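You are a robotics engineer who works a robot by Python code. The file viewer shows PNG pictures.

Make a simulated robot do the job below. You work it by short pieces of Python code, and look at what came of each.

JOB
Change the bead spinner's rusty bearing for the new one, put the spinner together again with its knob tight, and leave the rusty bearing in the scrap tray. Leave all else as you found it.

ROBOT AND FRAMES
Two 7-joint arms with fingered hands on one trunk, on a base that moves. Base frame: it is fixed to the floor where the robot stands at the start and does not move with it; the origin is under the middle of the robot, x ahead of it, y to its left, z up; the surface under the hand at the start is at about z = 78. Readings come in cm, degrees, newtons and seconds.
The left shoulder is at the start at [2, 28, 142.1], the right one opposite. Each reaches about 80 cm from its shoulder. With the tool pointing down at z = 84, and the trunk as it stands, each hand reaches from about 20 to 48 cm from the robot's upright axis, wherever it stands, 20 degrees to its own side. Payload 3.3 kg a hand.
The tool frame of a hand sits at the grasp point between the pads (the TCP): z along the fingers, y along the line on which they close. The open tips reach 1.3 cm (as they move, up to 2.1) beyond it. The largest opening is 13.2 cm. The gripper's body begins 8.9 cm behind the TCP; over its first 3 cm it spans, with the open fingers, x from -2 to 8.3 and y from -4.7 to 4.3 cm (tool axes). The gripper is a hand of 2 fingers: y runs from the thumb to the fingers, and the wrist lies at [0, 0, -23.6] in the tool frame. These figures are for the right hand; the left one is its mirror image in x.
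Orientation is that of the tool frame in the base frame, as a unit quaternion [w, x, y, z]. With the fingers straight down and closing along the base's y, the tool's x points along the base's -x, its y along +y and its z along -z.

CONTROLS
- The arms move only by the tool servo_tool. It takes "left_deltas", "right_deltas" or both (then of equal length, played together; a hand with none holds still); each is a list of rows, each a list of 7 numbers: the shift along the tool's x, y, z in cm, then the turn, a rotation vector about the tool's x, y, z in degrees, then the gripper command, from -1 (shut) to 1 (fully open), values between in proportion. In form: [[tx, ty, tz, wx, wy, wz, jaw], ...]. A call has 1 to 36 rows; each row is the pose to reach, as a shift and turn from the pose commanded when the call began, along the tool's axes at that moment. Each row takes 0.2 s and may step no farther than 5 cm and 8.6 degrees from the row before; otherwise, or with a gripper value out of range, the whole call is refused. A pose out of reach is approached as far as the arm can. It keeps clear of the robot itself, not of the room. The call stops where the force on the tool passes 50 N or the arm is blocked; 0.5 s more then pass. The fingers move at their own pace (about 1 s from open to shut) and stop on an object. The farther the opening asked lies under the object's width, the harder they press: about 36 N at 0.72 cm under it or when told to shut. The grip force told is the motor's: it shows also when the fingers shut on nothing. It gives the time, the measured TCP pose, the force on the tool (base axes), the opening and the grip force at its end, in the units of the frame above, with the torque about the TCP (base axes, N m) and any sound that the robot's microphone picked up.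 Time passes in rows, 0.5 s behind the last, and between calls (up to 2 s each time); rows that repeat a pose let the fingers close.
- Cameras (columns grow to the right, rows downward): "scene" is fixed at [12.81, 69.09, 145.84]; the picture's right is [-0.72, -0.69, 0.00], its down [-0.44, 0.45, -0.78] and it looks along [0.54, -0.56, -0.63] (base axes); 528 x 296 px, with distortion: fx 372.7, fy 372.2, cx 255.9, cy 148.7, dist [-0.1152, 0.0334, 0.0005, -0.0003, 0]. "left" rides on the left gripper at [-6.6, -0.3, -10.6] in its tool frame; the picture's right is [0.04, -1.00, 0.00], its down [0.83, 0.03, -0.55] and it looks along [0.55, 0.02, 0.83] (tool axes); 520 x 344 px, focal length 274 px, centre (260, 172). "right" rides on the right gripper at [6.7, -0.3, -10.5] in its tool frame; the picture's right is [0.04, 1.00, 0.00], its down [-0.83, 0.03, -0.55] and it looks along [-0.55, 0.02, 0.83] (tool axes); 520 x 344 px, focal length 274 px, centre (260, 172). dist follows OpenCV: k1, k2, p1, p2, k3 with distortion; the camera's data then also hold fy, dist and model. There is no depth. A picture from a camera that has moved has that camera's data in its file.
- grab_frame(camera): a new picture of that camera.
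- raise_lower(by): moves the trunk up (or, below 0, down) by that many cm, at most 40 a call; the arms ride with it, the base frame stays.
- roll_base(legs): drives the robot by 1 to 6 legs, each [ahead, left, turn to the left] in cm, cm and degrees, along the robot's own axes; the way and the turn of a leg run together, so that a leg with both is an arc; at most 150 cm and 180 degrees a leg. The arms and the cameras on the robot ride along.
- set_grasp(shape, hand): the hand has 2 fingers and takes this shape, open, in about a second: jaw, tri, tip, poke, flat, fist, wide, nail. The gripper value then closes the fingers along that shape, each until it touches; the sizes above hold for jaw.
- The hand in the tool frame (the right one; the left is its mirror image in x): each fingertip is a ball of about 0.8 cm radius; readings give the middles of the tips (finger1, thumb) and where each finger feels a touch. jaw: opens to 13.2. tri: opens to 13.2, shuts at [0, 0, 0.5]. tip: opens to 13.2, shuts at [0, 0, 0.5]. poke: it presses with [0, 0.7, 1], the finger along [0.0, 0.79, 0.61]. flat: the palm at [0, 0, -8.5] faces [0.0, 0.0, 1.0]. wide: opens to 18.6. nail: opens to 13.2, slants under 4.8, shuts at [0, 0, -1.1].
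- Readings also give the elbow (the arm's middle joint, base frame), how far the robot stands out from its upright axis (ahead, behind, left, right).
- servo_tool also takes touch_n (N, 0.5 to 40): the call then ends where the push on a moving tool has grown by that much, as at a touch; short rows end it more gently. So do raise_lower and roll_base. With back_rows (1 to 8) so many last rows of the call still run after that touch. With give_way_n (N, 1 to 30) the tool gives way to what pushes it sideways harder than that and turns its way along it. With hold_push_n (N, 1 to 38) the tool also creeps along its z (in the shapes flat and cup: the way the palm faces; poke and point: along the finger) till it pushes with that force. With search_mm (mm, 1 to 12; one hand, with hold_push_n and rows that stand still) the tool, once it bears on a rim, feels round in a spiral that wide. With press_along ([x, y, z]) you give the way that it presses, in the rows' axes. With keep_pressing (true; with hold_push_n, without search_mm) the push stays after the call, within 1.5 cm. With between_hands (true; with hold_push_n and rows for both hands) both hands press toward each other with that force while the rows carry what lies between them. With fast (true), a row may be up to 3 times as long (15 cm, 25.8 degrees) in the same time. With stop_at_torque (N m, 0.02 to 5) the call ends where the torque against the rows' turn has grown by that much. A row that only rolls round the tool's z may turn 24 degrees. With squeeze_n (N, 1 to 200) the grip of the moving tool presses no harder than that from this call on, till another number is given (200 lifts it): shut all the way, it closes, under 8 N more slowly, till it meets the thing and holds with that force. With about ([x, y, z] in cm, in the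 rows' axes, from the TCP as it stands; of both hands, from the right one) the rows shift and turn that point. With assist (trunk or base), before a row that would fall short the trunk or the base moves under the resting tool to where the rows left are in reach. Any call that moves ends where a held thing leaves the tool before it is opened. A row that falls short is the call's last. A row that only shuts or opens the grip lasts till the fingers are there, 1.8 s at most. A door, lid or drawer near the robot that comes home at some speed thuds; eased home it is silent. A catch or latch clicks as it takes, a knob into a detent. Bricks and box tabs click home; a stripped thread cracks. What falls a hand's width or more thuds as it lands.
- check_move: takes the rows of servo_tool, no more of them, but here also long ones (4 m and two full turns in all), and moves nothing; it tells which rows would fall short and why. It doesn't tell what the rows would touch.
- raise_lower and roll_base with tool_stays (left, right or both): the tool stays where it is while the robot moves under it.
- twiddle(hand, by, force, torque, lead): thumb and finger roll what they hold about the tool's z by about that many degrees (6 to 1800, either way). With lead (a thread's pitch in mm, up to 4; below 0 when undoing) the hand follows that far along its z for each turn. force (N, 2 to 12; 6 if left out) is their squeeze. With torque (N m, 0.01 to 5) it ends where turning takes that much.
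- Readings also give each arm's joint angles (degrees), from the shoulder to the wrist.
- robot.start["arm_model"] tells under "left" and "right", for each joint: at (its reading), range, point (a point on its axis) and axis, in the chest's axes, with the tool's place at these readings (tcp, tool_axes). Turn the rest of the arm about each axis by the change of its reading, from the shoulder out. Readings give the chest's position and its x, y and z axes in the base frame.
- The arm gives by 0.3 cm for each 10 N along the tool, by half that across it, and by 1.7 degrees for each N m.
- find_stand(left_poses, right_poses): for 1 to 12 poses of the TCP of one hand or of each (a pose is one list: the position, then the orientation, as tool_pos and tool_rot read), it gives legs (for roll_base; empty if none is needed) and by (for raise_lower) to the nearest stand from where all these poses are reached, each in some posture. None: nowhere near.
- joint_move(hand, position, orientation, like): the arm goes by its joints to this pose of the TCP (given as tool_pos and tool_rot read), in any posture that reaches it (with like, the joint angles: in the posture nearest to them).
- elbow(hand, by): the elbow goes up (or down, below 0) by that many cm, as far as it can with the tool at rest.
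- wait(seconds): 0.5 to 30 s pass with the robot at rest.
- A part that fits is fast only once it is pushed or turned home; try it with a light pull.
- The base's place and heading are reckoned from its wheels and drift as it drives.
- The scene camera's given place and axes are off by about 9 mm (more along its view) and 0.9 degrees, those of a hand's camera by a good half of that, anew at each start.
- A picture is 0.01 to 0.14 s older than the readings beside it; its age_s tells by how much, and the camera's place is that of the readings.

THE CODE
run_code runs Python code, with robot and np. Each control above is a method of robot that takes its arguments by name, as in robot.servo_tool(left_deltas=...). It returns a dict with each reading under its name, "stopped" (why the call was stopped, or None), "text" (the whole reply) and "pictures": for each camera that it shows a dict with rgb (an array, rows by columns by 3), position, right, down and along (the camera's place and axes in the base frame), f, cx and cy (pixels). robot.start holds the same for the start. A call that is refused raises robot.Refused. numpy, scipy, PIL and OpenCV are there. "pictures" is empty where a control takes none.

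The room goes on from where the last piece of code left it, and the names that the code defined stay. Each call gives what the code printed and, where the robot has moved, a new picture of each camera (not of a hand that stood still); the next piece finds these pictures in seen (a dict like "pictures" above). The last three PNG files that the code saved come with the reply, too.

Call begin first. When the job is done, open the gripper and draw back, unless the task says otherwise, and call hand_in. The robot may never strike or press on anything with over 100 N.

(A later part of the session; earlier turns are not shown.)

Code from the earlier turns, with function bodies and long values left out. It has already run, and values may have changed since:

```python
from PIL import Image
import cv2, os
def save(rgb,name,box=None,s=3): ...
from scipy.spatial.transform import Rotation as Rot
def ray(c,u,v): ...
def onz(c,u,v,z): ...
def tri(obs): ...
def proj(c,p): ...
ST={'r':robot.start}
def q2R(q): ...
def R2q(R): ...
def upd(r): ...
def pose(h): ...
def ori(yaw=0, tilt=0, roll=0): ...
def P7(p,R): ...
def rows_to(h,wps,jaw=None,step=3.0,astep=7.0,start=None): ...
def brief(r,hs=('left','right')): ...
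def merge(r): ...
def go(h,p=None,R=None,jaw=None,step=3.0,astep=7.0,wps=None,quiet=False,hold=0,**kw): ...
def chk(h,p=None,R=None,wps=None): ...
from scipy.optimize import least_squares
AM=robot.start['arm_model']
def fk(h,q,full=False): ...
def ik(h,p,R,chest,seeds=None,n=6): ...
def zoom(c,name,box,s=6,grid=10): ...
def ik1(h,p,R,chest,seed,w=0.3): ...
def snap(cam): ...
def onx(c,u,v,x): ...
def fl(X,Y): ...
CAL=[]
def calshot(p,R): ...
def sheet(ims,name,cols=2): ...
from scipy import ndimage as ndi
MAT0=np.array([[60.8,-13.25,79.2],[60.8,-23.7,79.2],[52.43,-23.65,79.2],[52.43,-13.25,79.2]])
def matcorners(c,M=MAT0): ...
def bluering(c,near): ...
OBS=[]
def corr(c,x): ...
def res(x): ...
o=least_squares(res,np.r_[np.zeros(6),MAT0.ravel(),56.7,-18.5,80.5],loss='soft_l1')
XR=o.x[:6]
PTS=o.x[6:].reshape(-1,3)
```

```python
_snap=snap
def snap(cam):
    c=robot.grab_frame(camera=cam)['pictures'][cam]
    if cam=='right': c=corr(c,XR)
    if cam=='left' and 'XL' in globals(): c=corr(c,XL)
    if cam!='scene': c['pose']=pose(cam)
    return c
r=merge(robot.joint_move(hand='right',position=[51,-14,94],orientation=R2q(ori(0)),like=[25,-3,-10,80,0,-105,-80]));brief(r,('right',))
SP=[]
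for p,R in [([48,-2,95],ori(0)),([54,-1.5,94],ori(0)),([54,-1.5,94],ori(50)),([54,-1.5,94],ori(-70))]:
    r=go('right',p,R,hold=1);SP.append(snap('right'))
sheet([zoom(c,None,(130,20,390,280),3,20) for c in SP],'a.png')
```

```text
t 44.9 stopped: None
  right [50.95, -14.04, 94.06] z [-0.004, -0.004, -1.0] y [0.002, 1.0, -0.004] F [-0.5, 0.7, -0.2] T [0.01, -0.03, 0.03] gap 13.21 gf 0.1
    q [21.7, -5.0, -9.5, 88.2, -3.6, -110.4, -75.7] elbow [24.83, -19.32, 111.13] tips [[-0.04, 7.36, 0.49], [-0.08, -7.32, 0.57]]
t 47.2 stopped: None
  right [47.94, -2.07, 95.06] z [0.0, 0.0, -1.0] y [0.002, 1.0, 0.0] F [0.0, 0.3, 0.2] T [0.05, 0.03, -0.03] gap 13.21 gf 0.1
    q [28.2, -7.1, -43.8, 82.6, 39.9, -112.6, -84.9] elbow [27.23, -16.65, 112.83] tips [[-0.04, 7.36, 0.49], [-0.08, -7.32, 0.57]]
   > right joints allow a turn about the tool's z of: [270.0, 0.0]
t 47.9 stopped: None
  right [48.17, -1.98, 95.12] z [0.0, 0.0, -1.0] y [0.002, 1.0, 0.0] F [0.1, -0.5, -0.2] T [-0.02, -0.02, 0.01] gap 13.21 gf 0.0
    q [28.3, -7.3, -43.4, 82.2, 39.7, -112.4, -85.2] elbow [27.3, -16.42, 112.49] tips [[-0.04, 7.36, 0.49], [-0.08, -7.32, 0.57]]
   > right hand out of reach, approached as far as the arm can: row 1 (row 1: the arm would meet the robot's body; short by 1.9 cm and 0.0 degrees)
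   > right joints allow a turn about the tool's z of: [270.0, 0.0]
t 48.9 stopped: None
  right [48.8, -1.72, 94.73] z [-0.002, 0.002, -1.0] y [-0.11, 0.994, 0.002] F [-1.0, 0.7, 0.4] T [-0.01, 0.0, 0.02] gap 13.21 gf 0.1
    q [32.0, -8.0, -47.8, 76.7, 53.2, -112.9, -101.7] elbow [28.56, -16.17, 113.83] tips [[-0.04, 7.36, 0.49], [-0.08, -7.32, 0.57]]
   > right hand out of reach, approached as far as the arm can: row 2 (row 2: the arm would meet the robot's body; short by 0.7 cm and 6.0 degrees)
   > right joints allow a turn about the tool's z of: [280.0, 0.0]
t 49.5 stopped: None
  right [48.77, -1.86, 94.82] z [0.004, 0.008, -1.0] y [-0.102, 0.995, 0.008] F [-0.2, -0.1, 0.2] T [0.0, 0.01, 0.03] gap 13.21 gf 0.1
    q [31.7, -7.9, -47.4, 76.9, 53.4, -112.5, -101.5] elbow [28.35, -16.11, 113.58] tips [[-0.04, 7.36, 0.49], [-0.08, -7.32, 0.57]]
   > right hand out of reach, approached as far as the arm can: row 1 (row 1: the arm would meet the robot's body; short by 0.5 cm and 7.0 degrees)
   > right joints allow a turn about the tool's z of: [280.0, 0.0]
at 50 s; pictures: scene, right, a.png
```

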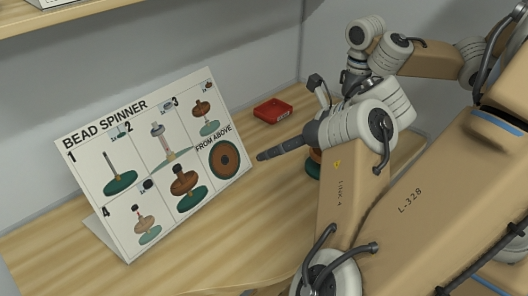

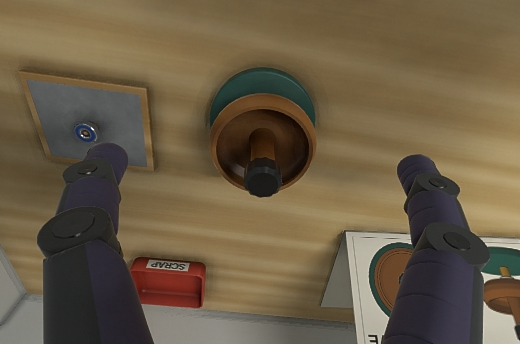

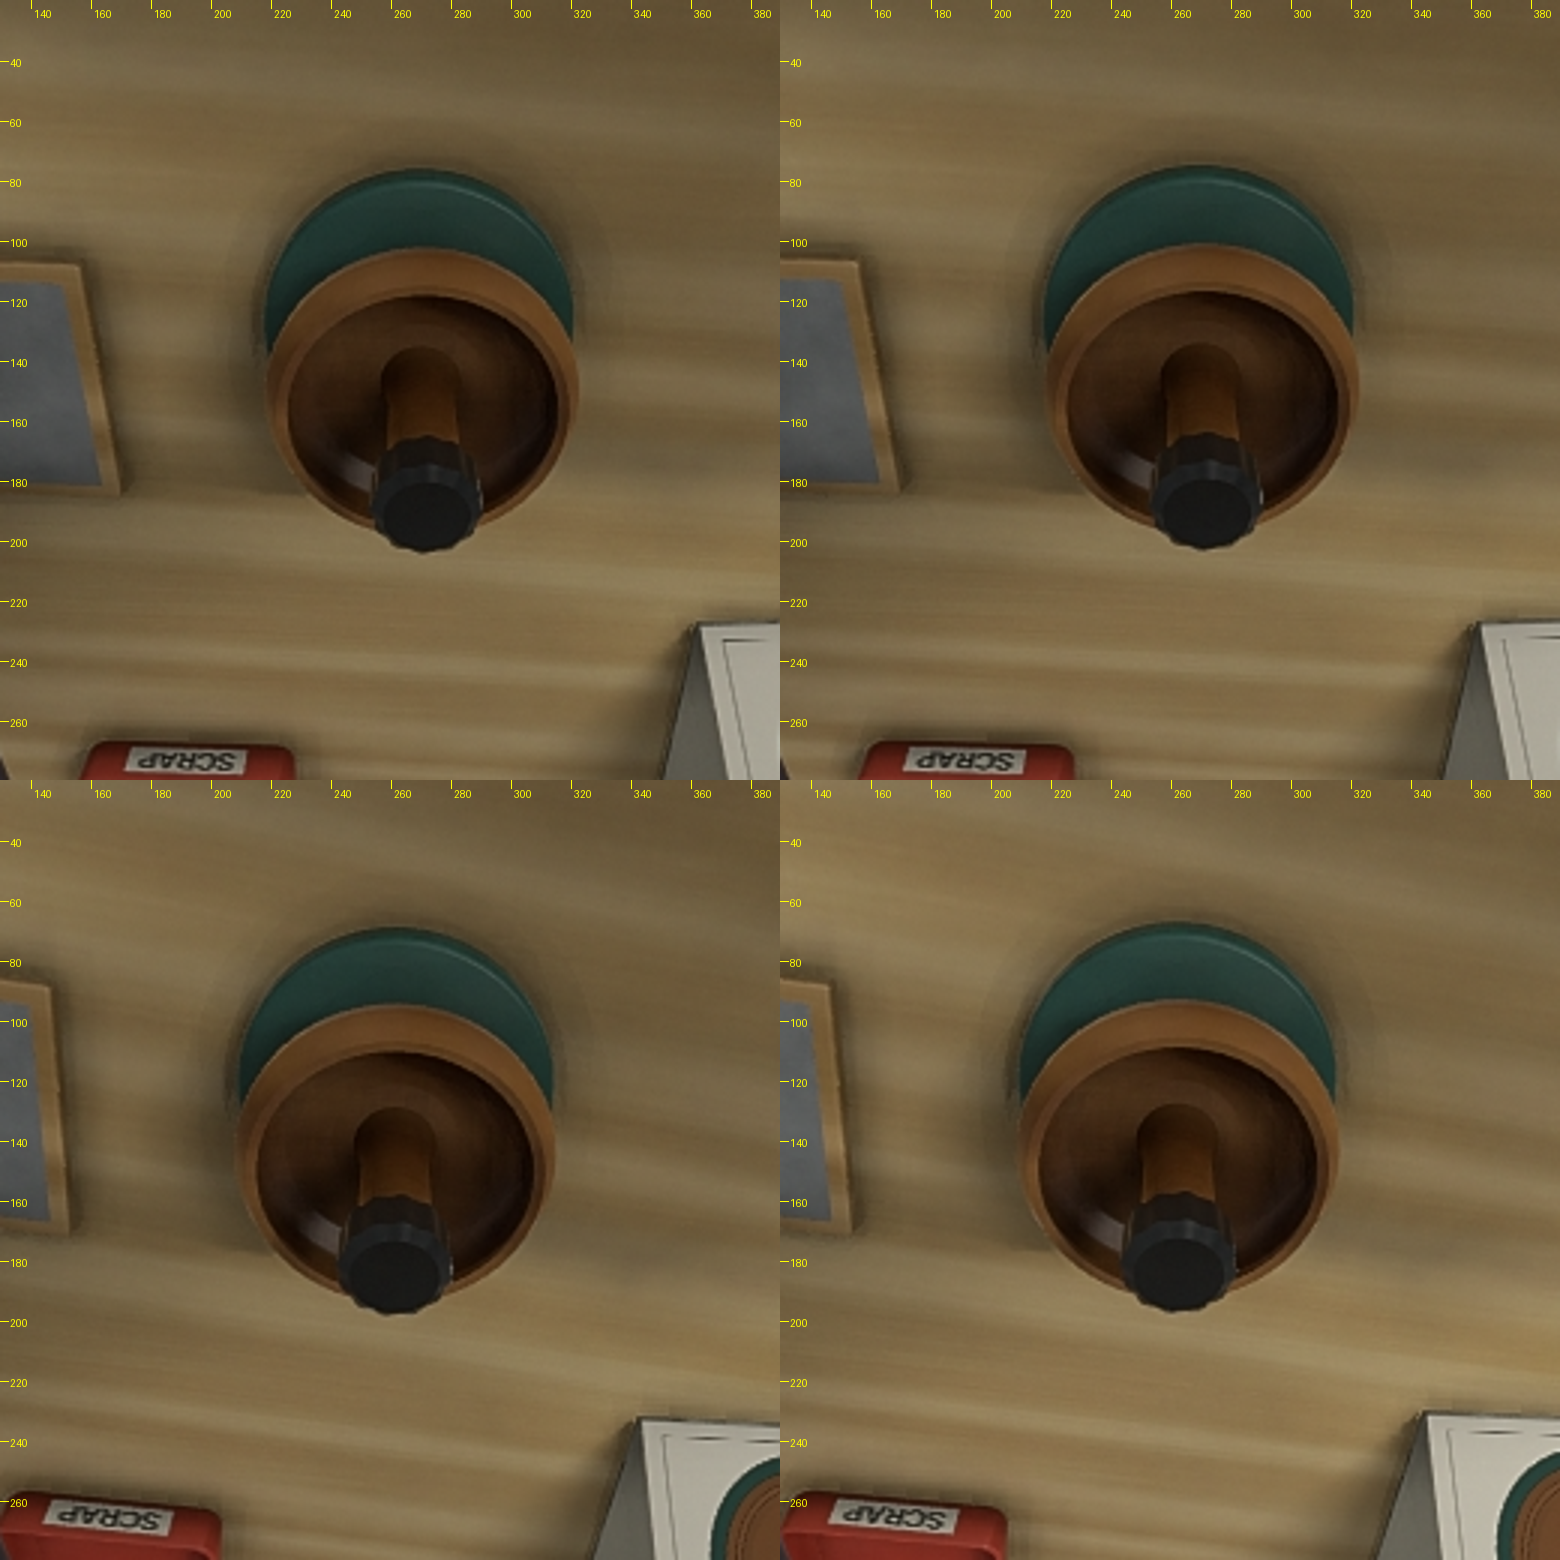

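```python
def scan(h,p,R,chest,q3s,seed):
    rg=np.array(AM[h]['range']);mid=rg.mean(1);hw=(rg[:,1]-rg[:,0])/2
    pt=np.array(p)-np.array(chest);Rm=R.as_matrix();q=np.array(seed,float);out=[]
    for q3 in q3s:
        def res(q):
            t,Rt=fk(h,q)
            return np.r_[(t-pt),np.degrees(Rot.from_matrix(Rt@Rm.T).as_rotvec())*0.5,0.2*(q[2]-q3)]
        o=least_squares(res,np.clip(q,rg[:,0]+1,rg[:,1]-1),bounds=(rg[:,0],rg[:,1]),max_nfev=40);q=o.x
        if np.linalg.norm(o.fun[:6])<0.1: out.append((o.x.round(0).astype(int).tolist(),(fk(h,o.x,True)[2][3]+chest).round(0).astype(int).tolist()))
    return out
for ch in ([10,6,130],[10,14,130],[12,14,126]):
  for z in (82,97):
    print(ch,z)
    for s in scan('right',[54,-1.5,z],ori(0),np.array(ch),range(0,-146,-20),[35,-5,-15,60,0,-95,-70]): print('   ',s)
```

```text
[10, 6, 130] 82
    ([43, -12, -20, 40, -43, -82, -25], [33, -15, 111])
    ([58, -12, -40, 19, -60, -58, -1], [37, -14, 117])
    ([77, -18, -140, 35, -50, 27, 68], [38, -11, 122])
[10, 6, 130] 97
[10, 14, 130] 82
    ([31, -10, -20, 60, 33, -93, -100], [29, -8, 107])
[10, 14, 130] 97
[12, 14, 126] 82
    ([27, -12, 0, 74, -41, -106, -45], [29, -8, 102])
    ([26, -7, -20, 78, 12, -105, -81], [29, -10, 101])
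    ([36, -6, -40, 63, 74, -109, -126], [32, -9, 104])
[12, 14, 126] 97
at 50 s; pictures: none, as the robot has not moved
```

```python
for ch in ([10,11,127],):
  ch=np.array(ch)
  for p in ([54,-1.5,81],[54,-1.5,89],[54,-1.5,98],[56.5,-19,80],[56.5,-19,92],[45,-12,80],[47,-12,84]):
    print(p,ik1('right',p,ori(0),ch,[84,-5,-116,55,-66,10,64]))
  for yaw,tilt in ((-45,60),(-45,68),(-60,60),(-60,66),(-70,60)):
    print('   L',yaw,tilt,ik1('left',[54,-1,79],ori(yaw,tilt),ch,[25,0,-55,55,0,0,110]))
ch=np.array([10,11,137])
a=ik1('right',[47,-12,98],ori(0),ch,[20,-3,-10,90,0,-110,-75]);b=ik1('right',[50,-10,104],ori(0),ch,[84,-5,-116,55,-66,10,64])
print(a,b)
for s in np.linspace(0,1,9):
    q=np.array(a[2])*(1-s)+np.array(b[2])*s;t,Rt,pts=fk('right',q,True);print(t+ch,Rt[:,2],pts[3]+ch,pts[5]+ch)
```

```text
[54, -1.5, 81] (0.0, 20, [78.0, -3.0, -114.0, 47.0, -64.0, 7.0, 54.0], [40.0, -13.0, 120.0])
[54, -1.5, 89] (0.0, 18, [92.0, 2.0, -117.0, 65.0, -66.0, 13.0, 65.0], [41.0, -15.0, 127.0])
[54, -1.5, 98] (0.0, 18, [107.0, 3.0, -120.0, 74.0, -66.0, 24.0, 72.0], [40.0, -16.0, 134.0])
[56.5, -19, 80] (0.0, 23, [77.0, 19.0, -113.0, 47.0, -61.0, 9.0, 33.0], [39.0, -24.0, 120.0])
[56.5, -19, 92] (0.0, 17, [97.0, 25.0, -120.0, 69.0, -67.0, 16.0, 45.0], [39.0, -27.0, 129.0])
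[45, -12, 80] (0.0, 22, [78.0, 27.0, -113.0, 92.0, -62.0, -12.0, 64.0], [38.0, -28.0, 120.0])
[47, -12, 84] (0.0, 21, [85.0, 26.0, -115.0, 93.0, -63.0, -5.0, 66.0], [39.0, -28.0, 124.0])
   L -45 60 (0.0, 17, [25.0, -6.0, -65.0, 54.0, 6.0, -15.0, 115.0], [25.0, 33.0, 102.0])
   L -45 68 (0.0, 15, [22.0, -8.0, -65.0, 47.0, 10.0, -1.0, 113.0], [24.0, 33.0, 101.0])
   L -60 60 (0.0, 19, [32.0, -4.0, -63.0, 48.0, -13.0, -4.0, 114.0], [28.0, 35.0, 103.0])
   L -60 66 (0.0, 19, [31.0, -4.0, -64.0, 43.0, -10.0, 7.0, 113.0], [28.0, 34.0, 103.0])
   L -70 60 (0.0, 17, [41.0, -6.0, -69.0, 34.0, -22.0, 10.0, 116.0], [31.0, 33.0, 106.0])
(2.5, 0, [14.0, -2.0, -8.0, 103.0, 0.0, -115.0, -82.0], [22.0, -16.0, 110.0]) (0.0, 18, [103.0, 22.0, -119.0, 95.0, -66.0, 10.0, 72.0], [39.0, -25.0, 142.0])
[ 47.32 -11.87  95.76] [ 0.04  0.01 -1.  ] [ 21.47 -15.61 109.57] [ 46.39 -11.99 119.37]
[ 58.69  -6.   103.88] [ 0.47 -0.02 -0.88] [ 26.45 -16.47 111.87] [ 47.49  -5.49 124.69]
[ 64.33   2.96 112.66] [ 0.75  0.13 -0.65] [ 30.79 -17.4  114.98] [ 46.61  -0.08 127.98]
[ 64.08  12.34 118.06] [ 0.8   0.37 -0.46] [ 34.39 -18.43 118.75] [ 45.06   3.6  129.03]
[ 60.3   18.77 117.94] [ 0.69  0.58 -0.44] [ 37.16 -19.58 123.02] [ 44.03   5.12 128.31]
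[ 56.1   19.5  113.17] [ 0.5   0.64 -0.58] [ 39.06 -20.88 127.65] [ 44.19   4.3  126.79]
[ 53.35  13.64 107.05] [ 0.33  0.53 -0.78] [ 40.04 -22.32 132.48] [ 45.6    1.21 125.6 ]
[ 51.81   2.55 103.26] [ 0.17  0.27 -0.95] [ 40.07 -23.91 137.36] [ 47.78  -3.83 125.65]
[ 49.77 -10.69 103.81] [-0.   -0.02 -1.  ] [ 39.15 -25.63 142.12] [ 49.86 -10.33 127.43]
at 50 s; pictures: none, as the robot has not moved
```

```python
r=go('right',[46,-14,94],ori(0))
r=merge(robot.roll_base(legs=[[0,6.3,0]],touch_n=10));brief(r);print(r['robot x, y, heading'],r['chest position'])
```

```text
t 51.0 stopped: None
  right [46.22, -14.25, 94.06] z [0.002, -0.002, -1.0] y [0.0, 1.0, -0.002] F [0.3, 0.8, 0.0] T [-0.03, 0.05, 0.01] gap 13.21 gf 0.1
    q [16.2, 4.6, -26.6, 100.4, 26.4, -115.3, -89.4] elbow [22.51, -23.26, 110.17] tips [[-0.04, 7.36, 0.49], [-0.08, -7.32, 0.57]]
   > right joints allow a turn about the tool's z of: [260.0, -100.0]
t 52.7 stopped: None
  left [46.87, 29.45, 104.39] z [0.719, -0.14, -0.681] y [0.144, 0.988, -0.051] F [0.8, 0.4, 0.1] T [0.0, -0.01, -0.03] gap 13.18 gf 0.0
    q [11.9, 35.3, -41.2, 138.5, -33.4, -83.0, 171.7] elbow [18.77, 55.32, 113.27] tips [[0.06, 7.48, 0.49], [0.02, -7.47, 0.55]]
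  right [46.22, -8.01, 94.07] z [0.002, -0.004, -1.0] y [0.0, 1.0, -0.004] F [0.5, 0.7, -0.3] T [-0.01, -0.03, 0.0] gap 13.21 gf 0.1
    q [16.2, 4.7, -26.7, 100.4, 26.5, -115.3, -89.4] elbow [22.3, -17.35, 109.89] tips [[-0.04, 7.36, 0.49], [-0.08, -7.32, 0.57]]
[9.64, 12.01, 0.1] [10.07, 12.1, 136.99]
at 53 s; pictures: scene, right, left
```

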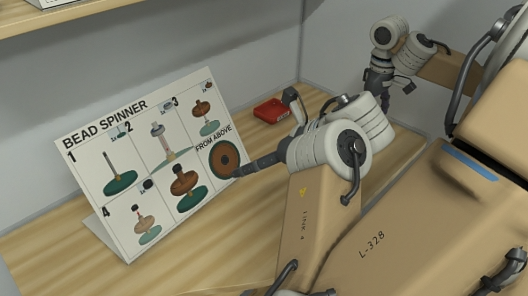

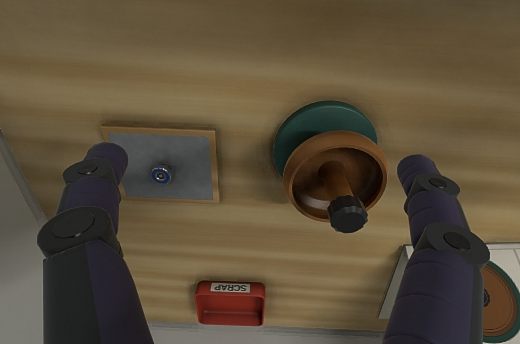

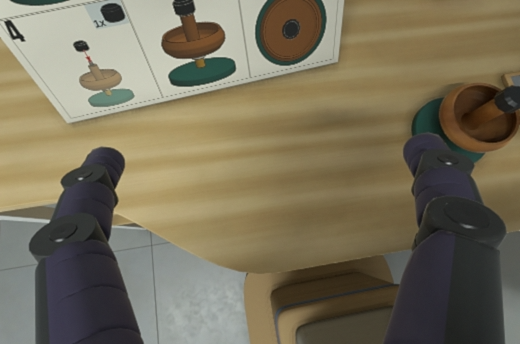

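```python
SP2=[snap('right')]
r=go('right',wps=[([52,-16,92],ori(0)),([57,-16,85],ori(0))],jaw=0)
for i in range(3):
    r=merge(robot.elbow(hand='right',by=4));brief(r,('right',))
    if r['right_elbow'][1]<-26: break
```

```text
t 54.7 stopped: None
  right [56.89, -16.16, 85.01] z [0.0, -0.002, -1.0] y [0.0, 1.0, -0.002] F [0.1, -1.0, 0.6] T [-0.02, -0.02, 0.03] gap 6.48 gf 0.1
    q [34.2, -2.3, -0.4, 49.8, 17.1, -83.5, -105.4] elbow [30.81, -14.72, 114.53] tips [[0.01, 4.0, 0.47], [0.07, -4.11, 0.5]]
   > right joints allow a turn about the tool's z of: [330.0, -150.0]
t 55.8 stopped: None
  right [57.07, -16.01, 85.03] z [0.002, 0.0, -1.0] y [-0.002, 1.0, -0.0] F [0.1, -0.2, -0.2] T [-0.02, -0.04, -0.03] gap 6.55 gf 0.0
    q [43.9, -9.4, 12.9, 34.7, 50.5, -69.7, -141.7] elbow [33.8, -11.76, 118.16] tips [[0.01, 4.0, 0.47], [0.07, -4.11, 0.5]]
t 56.8 stopped: None
  right [57.11, -16.06, 85.0] z [0.002, 0.0, -1.0] y [-0.002, 1.0, -0.0] F [-0.1, 0.2, 0.5] T [-0.03, -0.04, 0.02] gap 6.55 gf 0.1
    q [54.5, -10.7, 36.7, 20.7, 59.9, -48.7, -158.5] elbow [36.57, -12.31, 122.05] tips [[0.01, 4.0, 0.47], [0.07, -4.11, 0.5]]
t 57.6 stopped: None
  right [57.01, -16.03, 84.96] z [0.002, -0.002, -1.0] y [-0.002, 1.0, -0.002] F [0.4, -0.6, 0.7] T [-0.02, 0.01, 0.0] gap 6.55 gf 0.1
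    q [60.5, -7.3, 50.9, 9.3, 60.4, -34.7, -161.9] elbow [38.32, -14.62, 124.34] tips [[0.01, 4.0, 0.47], [0.07, -4.11, 0.5]]
   > right hand out of reach, approached as far as the arm can: row 1
at 58 s; pictures: scene, right
```

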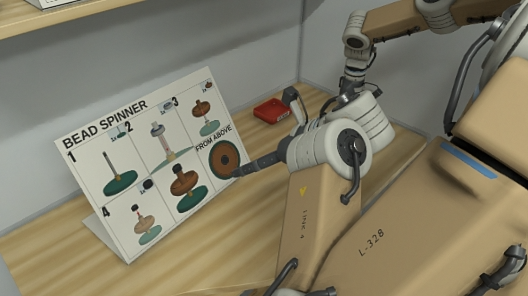

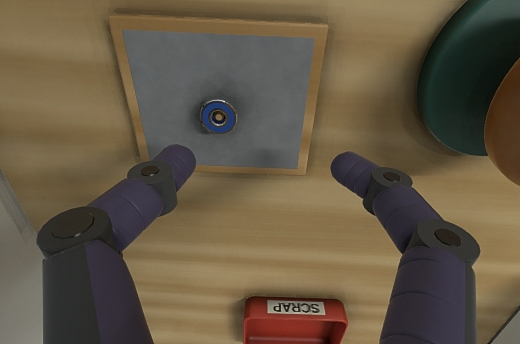

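```python
def nullpath(h,p,R,chest,q0,direction,n=60,ds=8):
    rg=np.array(AM[h]['range']);pt=np.array(p)-np.array(chest);Rm=R.as_matrix()
    def e(q):
        t,Rt=fk(h,q);return np.r_[(t-pt),np.degrees(Rot.from_matrix(Rt@Rm.T).as_rotvec())*0.5]
    def J(q): return np.array([(e(q+d*1e-3)-e(q))/1e-3 for d in np.eye(7)]).T
    q=np.array(q0,float);d=np.array(direction,float);out=[]
    for k in range(n):
        for it in range(8): q=q-np.linalg.pinv(J(q))@e(q)
        out.append(q.copy())
        v=np.linalg.svd(J(q))[2][-1]
        if v@d<0:v=-v
        d=v;q=q+ds*v
    return out
ch=np.array(ST['r']['chest position'])
NP=nullpath('right',[57,-16,85],ori(0),ch,ST['r']['right_joint angles'],[0,0,-1,0,0,0,0],n=34,ds=12)
for q in NP: print(q.round(0),(fk('right',q,True)[2][3]+ch).round(0))
```

```text
[  61.   -6.   46.    5.   57.  -37. -156.] [ 38. -15. 124.]
[  58.   -8.   43.   12.   58.  -42. -157.] [ 38. -14. 124.]
[  55.  -10.   36.   17.   58.  -48. -155.] [ 37. -13. 122.]
[  52.  -10.   29.   22.   56.  -55. -152.] [ 36. -12. 121.]
[  49.  -10.   22.   26.   54.  -61. -148.] [ 35. -12. 120.]
[  46.  -10.   15.   31.   51.  -67. -142.] [ 35. -12. 119.]
[  43.   -8.   10.   35.   46.  -72. -136.] [ 34. -12. 118.]
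[  40.   -7.    6.   39.   40.  -76. -129.] [ 33. -13. 117.]
[  38.   -6.    3.   43.   34.  -79. -122.] [ 32. -13. 116.]
[  36.   -4.    1.   45.   26.  -81. -114.] [ 31. -14. 115.]
[  35.   -3.    0.   48.   18.  -82. -106.] [ 31. -15. 115.]
[ 34.  -1.  -0.  49.   9. -83. -98.] [ 31. -15. 115.]
[ 34.  -0.  -0.  49.   0. -84. -90.] [ 31. -16. 114.]
[ 34.   1.   0.  49.  -9. -83. -82.] [ 31. -17. 115.]
[ 35.   3.  -0.  48. -17. -83. -74.] [ 31. -17. 115.]
[ 36.   4.  -1.  46. -26. -81. -66.] [ 31. -18. 115.]
[ 38.   5.  -3.  43. -33. -79. -58.] [ 32. -19. 116.]
[ 40.   7.  -6.  39. -40. -76. -51.] [ 33. -19. 117.]
[ 43.   8. -10.  35. -46. -72. -44.] [ 34. -20. 118.]
[ 46.  10. -15.  31. -51. -67. -38.] [ 34. -20. 119.]
[ 49.  10. -21.  27. -54. -62. -32.] [ 35. -20. 120.]
[ 52.  10. -28.  22. -56. -55. -28.] [ 36. -20. 121.]
[ 55.  10. -36.  17. -58. -49. -25.] [ 37. -19. 122.]
[ 58.   8. -43.  12. -58. -42. -23.] [ 38. -18. 123.]
[ 61.   6. -46.   5. -57. -37. -24.] [ 38. -17. 125.]
[ 63.   4. -46.  -1. -54. -36. -28.] [ 39. -16. 125.]
[ 64.   2. -41.  -8. -50. -37. -35.] [ 39. -15. 126.]
[ 66.   1. -36. -13. -44. -39. -43.] [ 39. -15. 127.]
[ 67.   0. -31. -17. -38. -40. -50.] [ 40. -15. 128.]
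[ 68.  -0. -25. -20. -32. -42. -58.] [ 40. -15. 128.]
[ 69.  -1. -19. -22. -25. -43. -65.] [ 40. -15. 129.]
[ 70.  -1. -14. -24. -18. -44. -72.] [ 40. -15. 129.]
[ 70.  -0.  -8. -25. -10. -44. -80.] [ 40. -15. 130.]
[ 70.  -0.  -2. -26.  -3. -44. -87.] [ 40. -16. 130.]
at 58 s; pictures: none, as the robot has not moved
```

```python
for p in ([55,-14,87],[54,-14,88]):
    s=ik1('right',p,ori(0),ch,[36,4,-1,46,-26,-81,-66]);print(p,s)
    NP=nullpath('right',p,ori(0),ch,s[2],[0,0,-1,0,-1,0,0],n=16,ds=16)
    for q in NP: print(q.round(0),(fk('right',q,True)[2][3]+ch).round(0))
```

```text
[55, -14, 87] (0.0, 25, [32.0, 2.0, 2.0, 57.0, -42.0, -89.0, -51.0], [30.0, -17.0, 114.0])
[ 32.   2.   2.  57. -42. -89. -51.] [ 30. -17. 114.]
[ 35.   4.   1.  53. -52. -86. -41.] [ 31. -18. 115.]
[ 38.   6.  -3.  48. -61. -82. -31.] [ 32. -19. 116.]
[ 41.   9. -10.  44. -67. -75. -22.] [ 33. -20. 117.]
[ 45.  11. -19.  40. -71. -68. -14.] [ 34. -21. 118.]
[ 48.  13. -29.  38. -73. -59.  -7.] [ 35. -21. 120.]
[ 52.  14. -40.  37. -74. -50.  -1.] [ 36. -21. 121.]
[ 55.  15. -51.  37. -74. -40.   4.] [ 36. -21. 122.]
[ 58.  15. -63.  37. -74. -31.  10.] [ 37. -21. 123.]
[ 61.  16. -74.  39. -72. -22.  16.] [ 37. -21. 124.]
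[ 65.  16. -85.  41. -70. -14.  22.] [ 38. -21. 125.]
[ 68.  16. -96.  44. -66.  -6.  28.] [ 38. -21. 126.]
[  71.   16. -107.   47.  -62.    1.   35.] [ 39. -21. 127.]
[  75.   15. -118.   51.  -56.    7.   42.] [ 39. -21. 128.]
[  78.   14. -128.   54.  -50.   13.   49.] [ 40. -21. 129.]
[  81.   12. -138.   57.  -42.   17.   56.] [ 40. -20. 131.]
[54, -14, 88] (0.0, 21, [29.0, -0.0, 6.0, 65.0, -40.0, -94.0, -55.0], [28.0, -16.0, 113.0])
[ 29.   0.   6.  65. -40. -94. -55.] [ 28. -16. 113.]
[ 31.   1.   7.  61. -51. -93. -45.] [ 29. -17. 113.]
[ 33.   3.   5.  57. -62. -91. -35.] [ 30. -18. 114.]
[ 36.   5.   1.  52. -70. -86. -24.] [ 31. -19. 115.]
[ 40.   8.  -6.  48. -75. -80. -16.] [ 32. -20. 117.]
[ 43.  11. -15.  45. -79. -72.  -8.] [ 33. -21. 118.]
[ 46.  13. -25.  44. -80. -63.  -2.] [ 34. -21. 119.]
[ 49.  15. -36.  44. -80. -53.   4.] [ 35. -22. 120.]
[ 53.  17. -47.  44. -80. -44.  10.] [ 36. -23. 121.]
[ 56.  18. -59.  46. -78. -35.  15.] [ 36. -23. 122.]
[ 60.  19. -70.  48. -76. -26.  20.] [ 37. -23. 124.]
[ 64.  20. -81.  50. -73. -18.  25.] [ 37. -23. 125.]
[ 68.  20. -93.  52. -69. -10.  31.] [ 38. -23. 126.]
[  72.   20. -104.   55.  -64.   -3.   37.] [ 39. -23. 127.]
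[  76.   19. -114.   58.  -58.    3.   43.] [ 39. -23. 129.]
[  80.   17. -125.   61.  -52.    8.   50.] [ 40. -22. 130.]
at 58 s; pictures: none, as the robot has not moved
```

```python
def jm(h,p,R,like,quiet=False):
    r=merge(robot.joint_move(hand=h,position=[float(a) for a in p],orientation=R2q(R),like=[float(a) for a in like]))
    if not quiet: print(r['stopped'],r[h+'_tool_pos'],r[h+'_joint angles'],r[h+'_elbow'],r[h+'_force'])
    return r
for like in ([45,-12,20,40,60,-70,-150],[32,0,0,58,0,-90,-90],[41,9,-10,44,-67,-75,-22],[55,15,-51,37,-74,-40,4],[65,16,-85,41,-70,-14,22],[75,15,-118,51,-56,7,42]):
    r=jm('right',[55,-15,87],ori(0),like)
    if r['stopped']: break
```

```text
None [55.05, -14.95, 86.97] [36.7, -8.8, -0.3, 49.7, 62.3, -82.1, -146.3] [31.0, -11.85, 115.55] [-0.1, 1.0, 0.2]
None [55.01, -15.0, 87.0] [27.6, -0.6, -1.5, 65.0, 1.2, -92.5, -89.3] [27.77, -15.97, 112.67] [-0.4, 0.1, 0.4]
None [55.05, -14.92, 86.94] [40.6, 9.9, -9.1, 45.3, -68.6, -75.5, -21.3] [32.85, -20.72, 117.0] [0.6, 0.0, 0.1]
None [55.08, -14.91, 87.0] [53.4, 16.4, -47.5, 39.1, -75.3, -43.2, 2.9] [35.97, -22.2, 121.75] [-0.1, -0.5, 0.4]
None [55.03, -14.91, 87.0] [64.6, 18.7, -85.1, 44.5, -69.8, -14.0, 22.1] [37.93, -22.78, 124.75] [0.0, 0.6, 0.1]
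None [55.09, -14.99, 87.02] [74.6, 17.4, -115.0, 52.4, -57.4, 4.9, 39.7] [39.05, -22.39, 128.33] [-0.1, -0.5, -0.3]
at 68 s; pictures: scene, right
```

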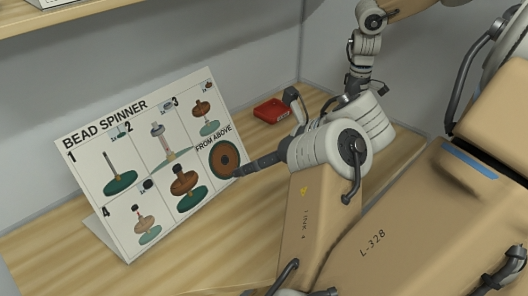

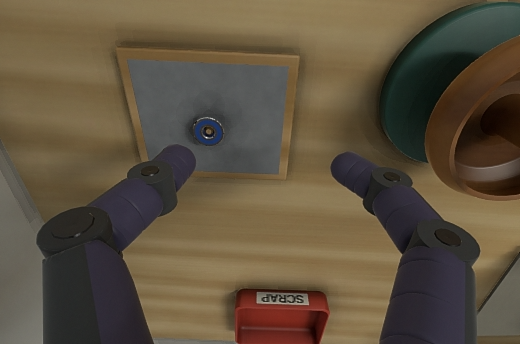

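```python
r=go('right',wps=[([55,-14,97],ori(0)),([54,-4,106],ori(0))])
r=merge(robot.raise_lower(by=-10,touch_n=10));brief(r);print(r['chest position'],r['chest axes'])
SP2.append(snap('right'))
```

```text
t 70.9 stopped: None
  right [54.01, -3.91, 106.05] z [-0.006, 0.002, -1.0] y [-0.002, 1.0, 0.002] F [-0.5, 0.9, 1.1] T [-0.01, -0.02, -0.01] gap 6.53 gf 0.0
    q [101.4, 11.2, -112.3, 77.8, -72.4, 15.1, 66.7] elbow [40.65, -19.17, 141.76] tips [[0.01, 4.0, 0.47], [0.07, -4.11, 0.5]]
   > right joints allow a turn about the tool's z of: [110.0, -260.0]
t 77.7 stopped: None
  left [46.78, 29.26, 94.47] z [0.719, -0.142, -0.681] y [0.146, 0.988, -0.052] F [0.4, -0.1, -0.3] T [-0.02, 0.04, -0.02] gap 13.18 gf 0.1
    q [12.1, 35.2, -40.9, 139.0, -34.4, -83.3, 172.4] elbow [19.12, 55.04, 103.05] tips [[0.06, 7.48, 0.49], [0.02, -7.47, 0.55]]
  right [53.85, -4.04, 96.03] z [-0.006, 0.002, -1.0] y [-0.002, 1.0, 0.002] F [0.5, 1.2, -0.1] T [0.0, 0.02, -0.02] gap 6.53 gf 0.1
    q [94.6, 12.9, -98.3, 74.7, -83.7, 5.8, 61.8] elbow [40.9, -20.01, 128.63] tips [[0.01, 4.0, 0.47], [0.07, -4.11, 0.5]]
[10.4, 12.06, 127.08] [[0.9999, 0.0013, -0.0136], [-0.0013, 1.0, -0.0005], [0.0136, 0.0006, 0.9999]]
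at 78 s; pictures: scene, right, left
```

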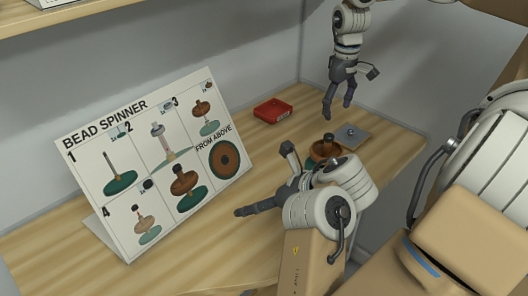

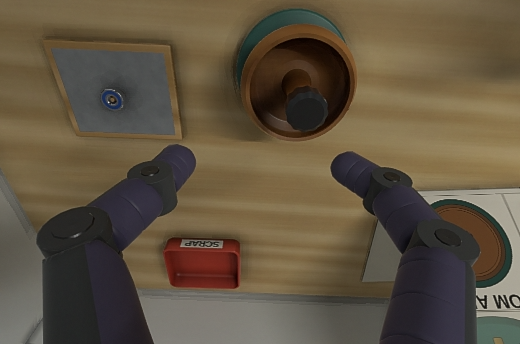

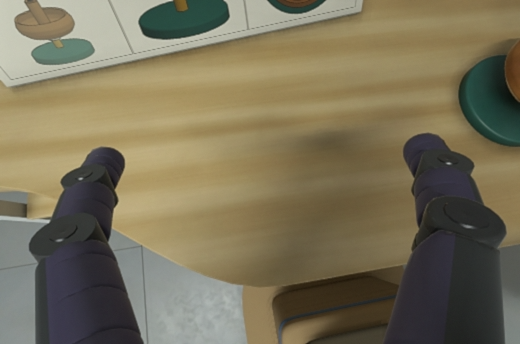

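```python
for p,R in [([53,-1.5,93],ori(0)),([54,-1.5,93],ori(-90)),([54,-1.5,93],ori(-150)),([54,-1.5,93],ori(80))]:
    if abs(np.degrees((pose('right')[1].inv()*R).magnitude()))>125: go('right',p,ori(-30),quiet=True)
    r=go('right',p,R,hold=1,jaw=0.3);SP2.append(snap('right'))
sheet([zoom(c,None,(160,20,360,220),4,20) for c in SP2[2:]],'a.png')
```

```text
t 78.7 stopped: None
  right [53.04, -1.55, 92.9] z [0.0, -0.006, -1.0] y [-0.002, 1.0, -0.006] F [-0.7, -0.4, 0.4] T [-0.04, 0.01, 0.01] gap 8.35 gf 0.0
    q [94.3, 8.4, -106.1, 75.5, -75.9, 7.1, 67.4] elbow [40.88, -17.75, 128.35] tips [[0.11, 5.1, 0.55], [-0.07, -5.13, 0.52]]
   > right joints allow a turn about the tool's z of: [110.0, -260.0]
t 81.6 stopped: None
  right [54.14, -1.42, 93.06] z [0.006, 0.003, -1.0] y [1.0, -0.004, 0.006] F [0.0, 0.4, -0.1] T [-0.03, 0.02, 0.01] gap 8.35 gf 0.1
    q [94.9, 7.4, -106.9, 72.0, -75.2, 8.7, 155.5] elbow [41.35, -17.04, 128.24] tips [[0.11, 5.1, 0.55], [-0.07, -5.13, 0.52]]
   > right joints allow a turn about the tool's z of: [20.0, -350.0]
t 83.0 stopped: None
  right [54.22, -1.44, 92.91] z [0.0, 0.0, -1.0] y [0.919, -0.395, 0.0] F [0.2, -1.0, -0.5] T [-0.01, -0.01, 0.01] gap 8.35 gf 0.0
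    q [89.0, 7.7, -95.9, 67.5, -83.5, 0.8, 173.3] elbow [41.1, -17.05, 125.78] tips [[0.11, 5.1, 0.55], [-0.07, -5.13, 0.52]]
   > right hand out of reach, approached as far as the arm can: row 4 (row 4: joint 5, 7 at its end (1 is at the shoulder); short by 0.1 cm and 3.0 degrees)
   > right joints allow a turn about the tool's z of: [0.0, -360.0]
t 89.6 stopped: None
  right [53.91, -1.46, 92.98] z [0.006, 0.002, -1.0] y [-0.984, 0.178, -0.005] F [-0.8, 0.3, 0.0] T [0.0, 0.01, 0.01] gap 8.35 gf 0.0
    q [105.2, 3.7, -127.9, 78.9, -55.7, 20.6, -2.9] elbow [40.5, -15.98, 132.72] tips [[0.11, 5.1, 0.55], [-0.07, -5.13, 0.52]]
   > right joints allow a turn about the tool's z of: [190.0, -180.0]
at 90 s; pictures: scene, right, a.png
```

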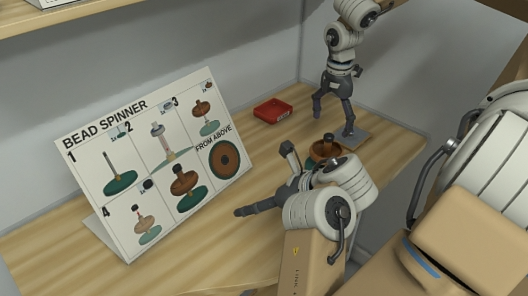

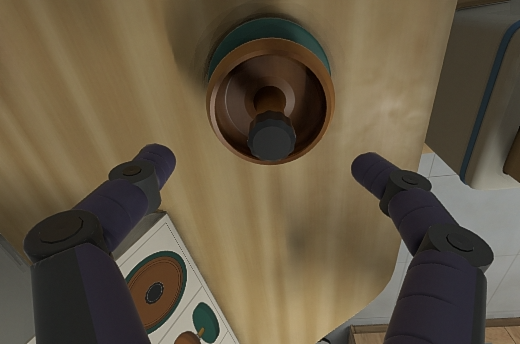

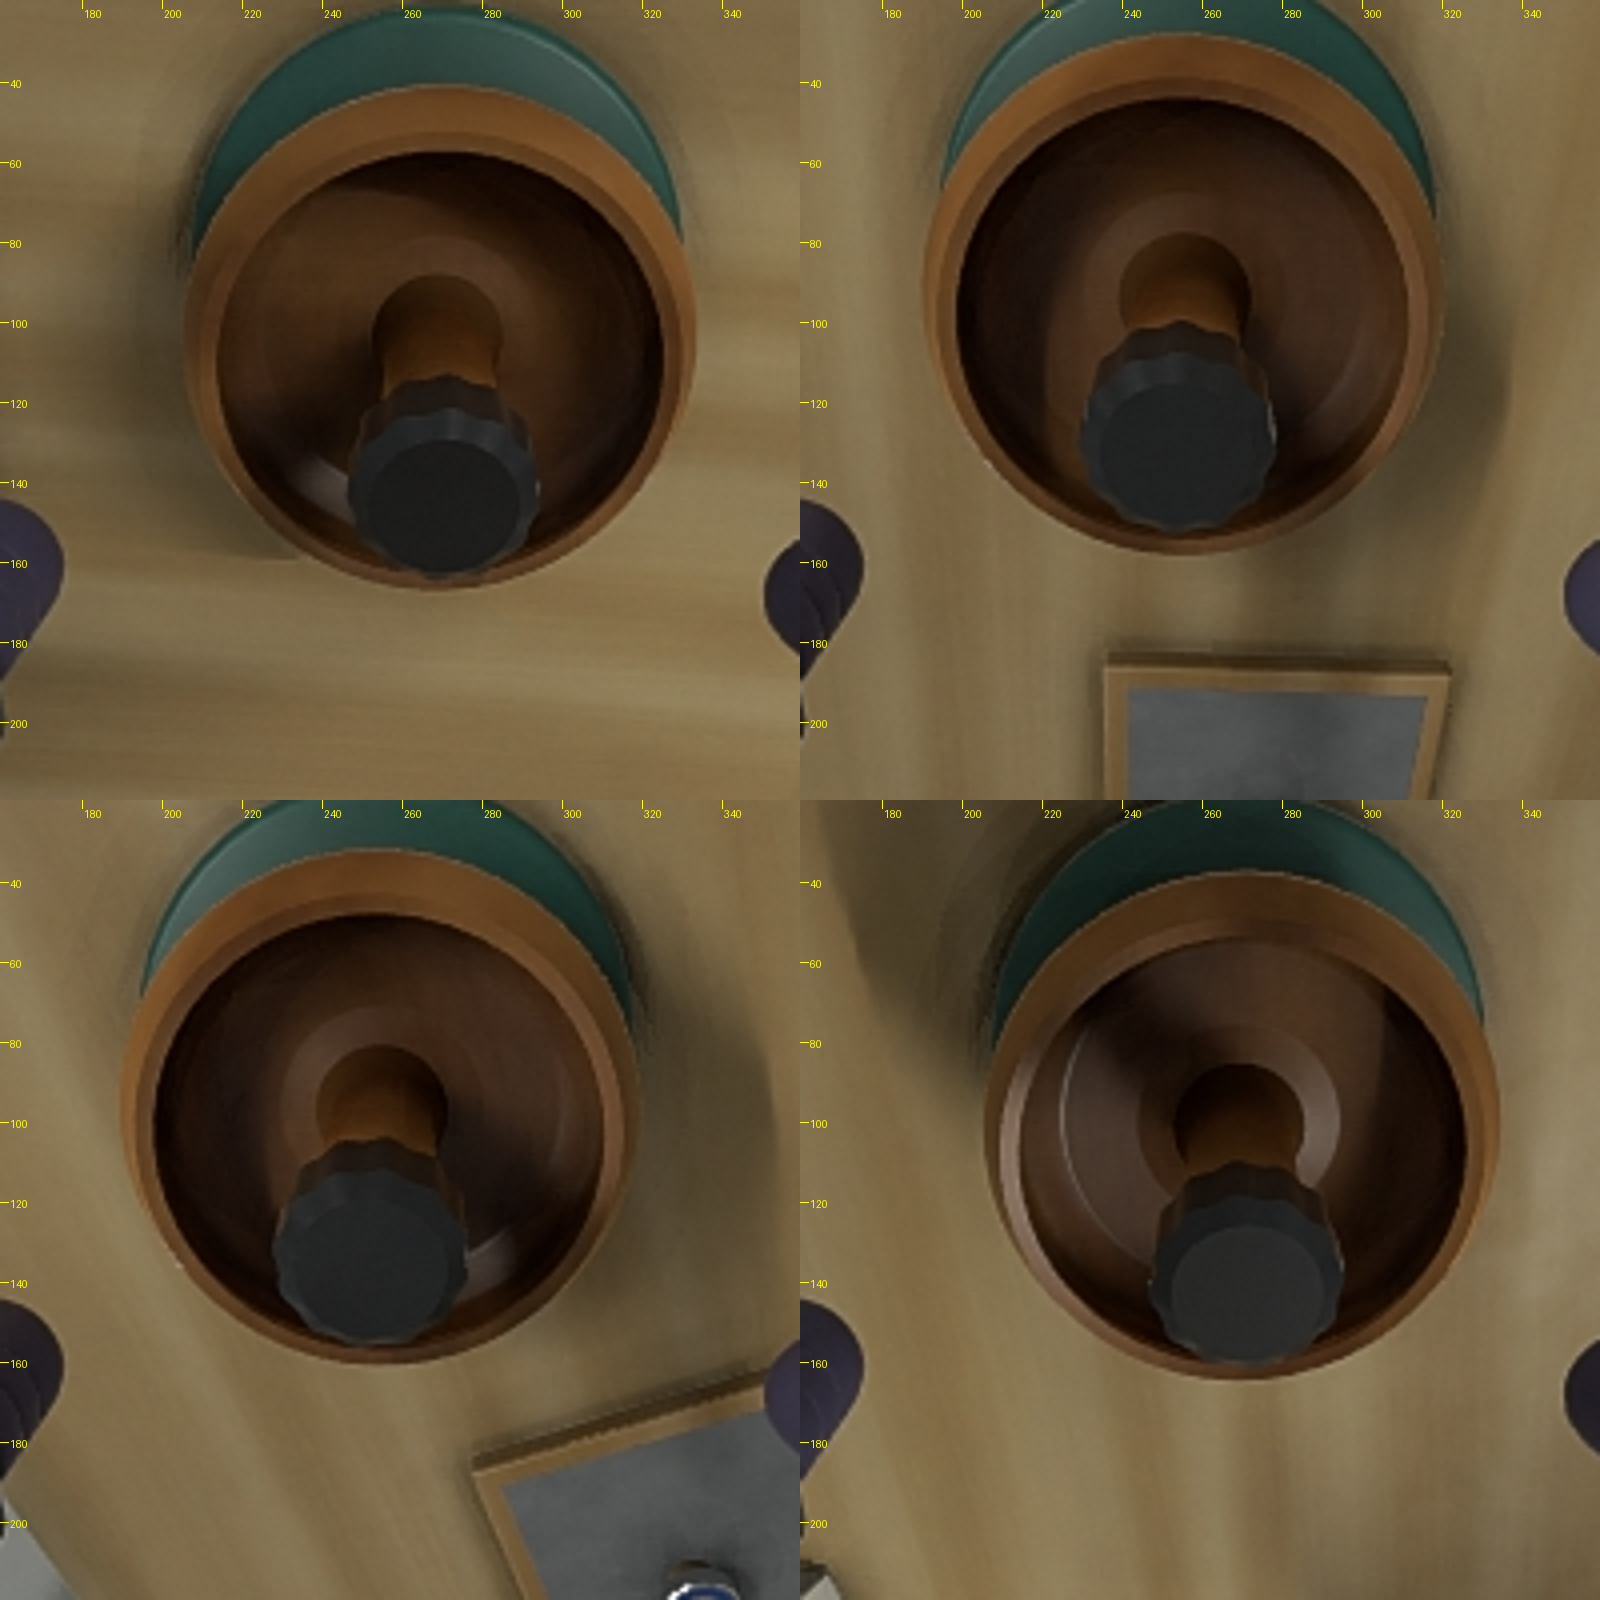

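```python
V=SP2[2:]
KT,e=tri([(V[0],270.25,146),(V[1],254,132.5),(V[2],251.75,136.5),(V[3],271.25,143)]);print('knob top',KT,e)
def zp(X,Y,k): return (160+(X-800*(k%2))/4-.5,20+(Y-800*(k//2))/4-.5)
def fitcircle(obs,x0):
    def res(x): return [np.linalg.norm(onz(c,u,v,x[2])[:2]-x[:2])-x[3] for c,u,v in obs]
    o=least_squares(res,x0);return o.x,np.abs(o.fun).max()
rim=[(0,217,365),(0,665,365),(0,443,151),(1,957,312),(1,1409,318),(1,1185,98),(2,153,1135),(2,605,1140),(2,375,913),(3,1020,1145),(3,1467,1148),(3,1245,934)]
print('inner rim',fitcircle([(V[k],*zp(X,Y,k)) for k,X,Y in rim],[54,-1,85,4]))
out=[(0,183,340),(0,697,340),(0,440,84),(1,922,290),(1,1444,295),(1,1180,32),(2,120,1112),(2,640,1110),(2,375,848),(3,984,1125),(3,1501,1128),(3,1245,870)]
print('outer',fitcircle([(V[k],*zp(X,Y,k)) for k,X,Y in out],[54,-1,85,4]))
kn=[(0,348,488),(0,540,488),(1,1080,435),(1,1277,435),(2,273,1250),(2,468,1255),(3,1150,1278),(3,1344,1278)]
print([round(float(np.linalg.norm(onz(V[k],*zp(X,Y,k),KT[2]-.3)[:2]-KT[:2])),2) for k,X,Y in kn])
c=SP2[1];print('new bearing',onz(c,*bluering(c,proj(c,PTS[4])),PTS[4][2]))
def circ(p,r,z,n=72):
    a=np.linspace(0,2*np.pi,n,endpoint=False);return np.c_[p[0]+r*np.cos(a),p[1]+r*np.sin(a),np.full(n,z)]
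def over(c,box,s,ptsets,grid=10):
    from PIL import ImageDraw
    im=zoom(c,None,box,s,grid);d=ImageDraw.Draw(im);cols=[(255,0,0),(0,255,0),(0,255,255),(255,0,255),(255,255,0),(255,255,255)]
    for k,ps in enumerate(ptsets):
        for u,v in np.atleast_2d(proj(c,ps)):
            X,Y=(u-box[0]+.5)*s,(v-box[1]+.5)*s;d.ellipse([X-1,Y-1,X+1,Y+1],fill=cols[k%6])
    return im
sets=[circ(KT,5.25,78),circ(KT,5.25,79.2),circ(KT,1.3,KT[2]-.3,24),circ(KT,1.3,KT[2]-1.8,24)]
sheet([over(SP2[0],(255,85,405,245),5,sets),over(V[0],(195,5,345,175),5,sets)],'a.png')
```

```text
knob top [53.55 -1.29 89.55] [0.02, 0.02, 0.03, 0.03]
inner rim (array([53.55, -1.31, 85.05,  4.01]), np.float64(0.0424921413789594))
outer (array([53.54, -1.31, 84.01,  4.82]), np.float64(0.05614645349139824))
[1.43, 1.42, 1.43, 1.46, 1.45, 1.42, 1.47, 1.41]
new bearing [ 56.84 -19.33  80.26]
at 90 s; pictures: a.png
```

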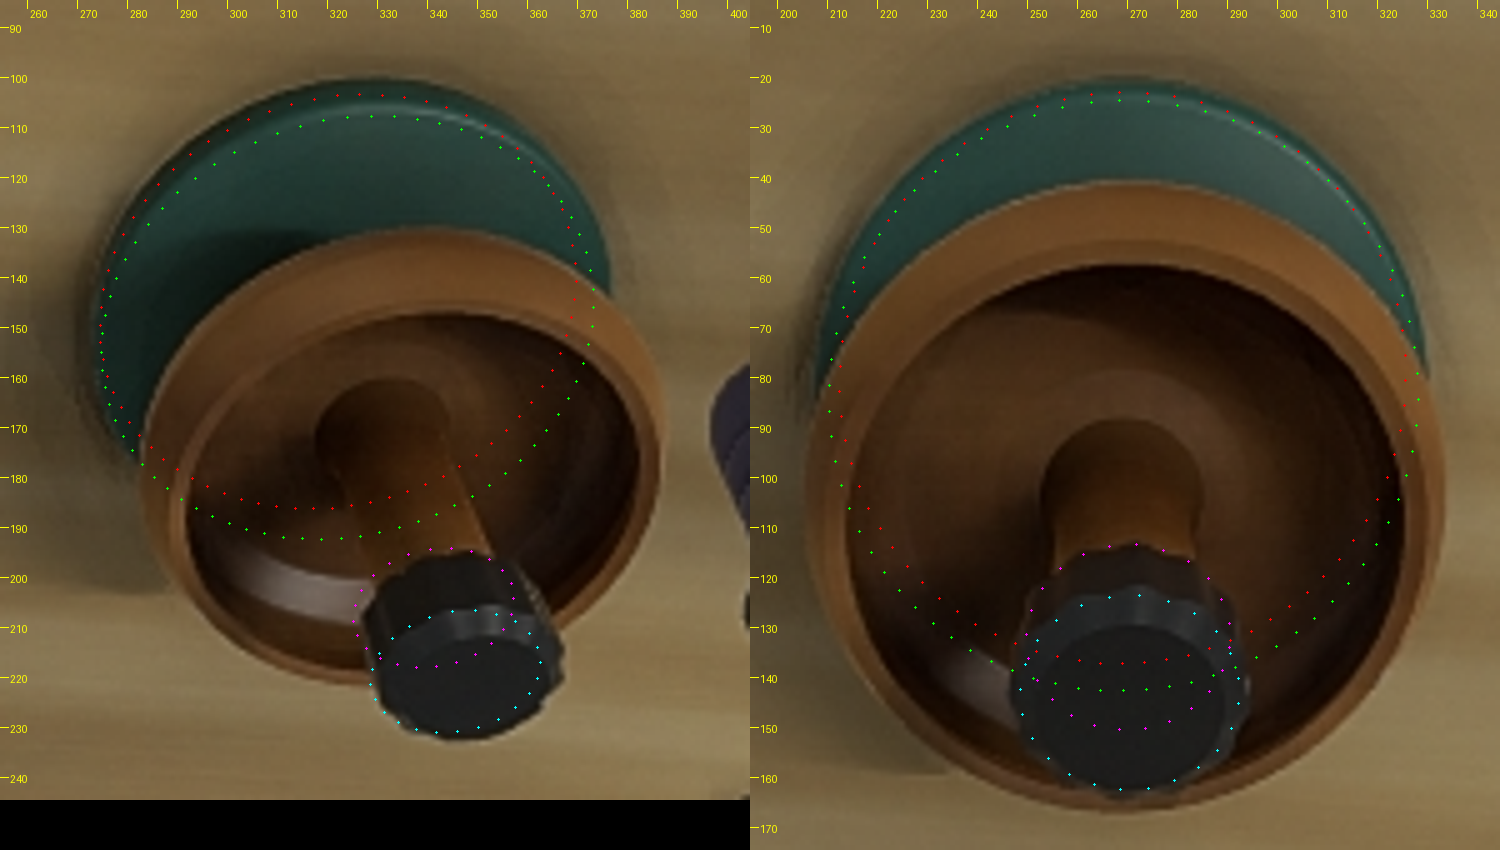

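```python
AX=np.array([53.55,-1.3])
r=go('right',[54,-6,100],ori(30))
r=merge(robot.raise_lower(by=-3,touch_n=10));print(r['chest position'])
LY=-60;LT=69
RL=ori(LY,LT);zl=RL.apply([0,0,1]);uh=np.array([np.cos(np.radians(LY)),np.sin(np.radians(LY)),0])
LG=np.r_[AX,78.95]-0.5*zl
print(LG)
chk('left',wps=[(LG-uh*14+[0,0,7],RL),(LG-uh*7+[0,0,1],RL),(LG,RL)])
r=go('left',LG-uh*14+[0,0,7],RL,touch_n=10)
```

```text
t 91.7 stopped: None
  right [53.97, -6.08, 99.91] z [-0.002, -0.001, -1.0] y [-0.499, 0.867, 0.001] F [-0.1, 0.4, -0.1] T [0.01, -0.04, 0.0] gap 8.35 gf 0.0
    q [109.8, 14.5, -116.2, 83.2, -71.0, 20.9, 38.1] elbow [39.68, -20.9, 135.48] tips [[0.11, 5.1, 0.55], [-0.07, -5.13, 0.52]]
   > right joints allow a turn about the tool's z of: [140.0, -220.0]
[10.43, 11.96, 123.94]
[53.32 -0.9  79.13]
left hand would fall short: row 1, 2, 3, 4, 5, 6, 7, 8, 9, 10, 11 (row 1: joint 7 at its end (1 is at the shoulder); short by 2.6 cm and 8.0 degrees; another posture of the arm reaches the last pose; with assist the robot looks for a place from which the rows are in reach)
left fingertips at the last pose, as now bent (base frame): [[60.0, 2.4, 79.1], [47.1, -5.1, 79.1]]
t 94.8 stopped: None
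  left [46.72, 29.26, 91.47] z [0.718, -0.145, -0.681] y [0.154, 0.987, -0.049] F [0.5, 0.4, 0.5] T [-0.04, 0.0, -0.02] gap 13.18 gf 0.0
    q [10.9, 34.4, -39.2, 139.2, -34.4, -83.0, 170.5] elbow [18.45, 54.84, 99.8] tips [[0.06, 7.48, 0.49], [0.02, -7.47, 0.55]]
   > left hand out of reach, approached as far as the arm can: row 1 (row 1: joint 7 at its end (1 is at the shoulder); short by 2.3 cm and 7.0 degrees)
   > left joints allow a turn about the tool's z of: [340.0, 0.0]
at 95 s; pictures: scene, right, left
```

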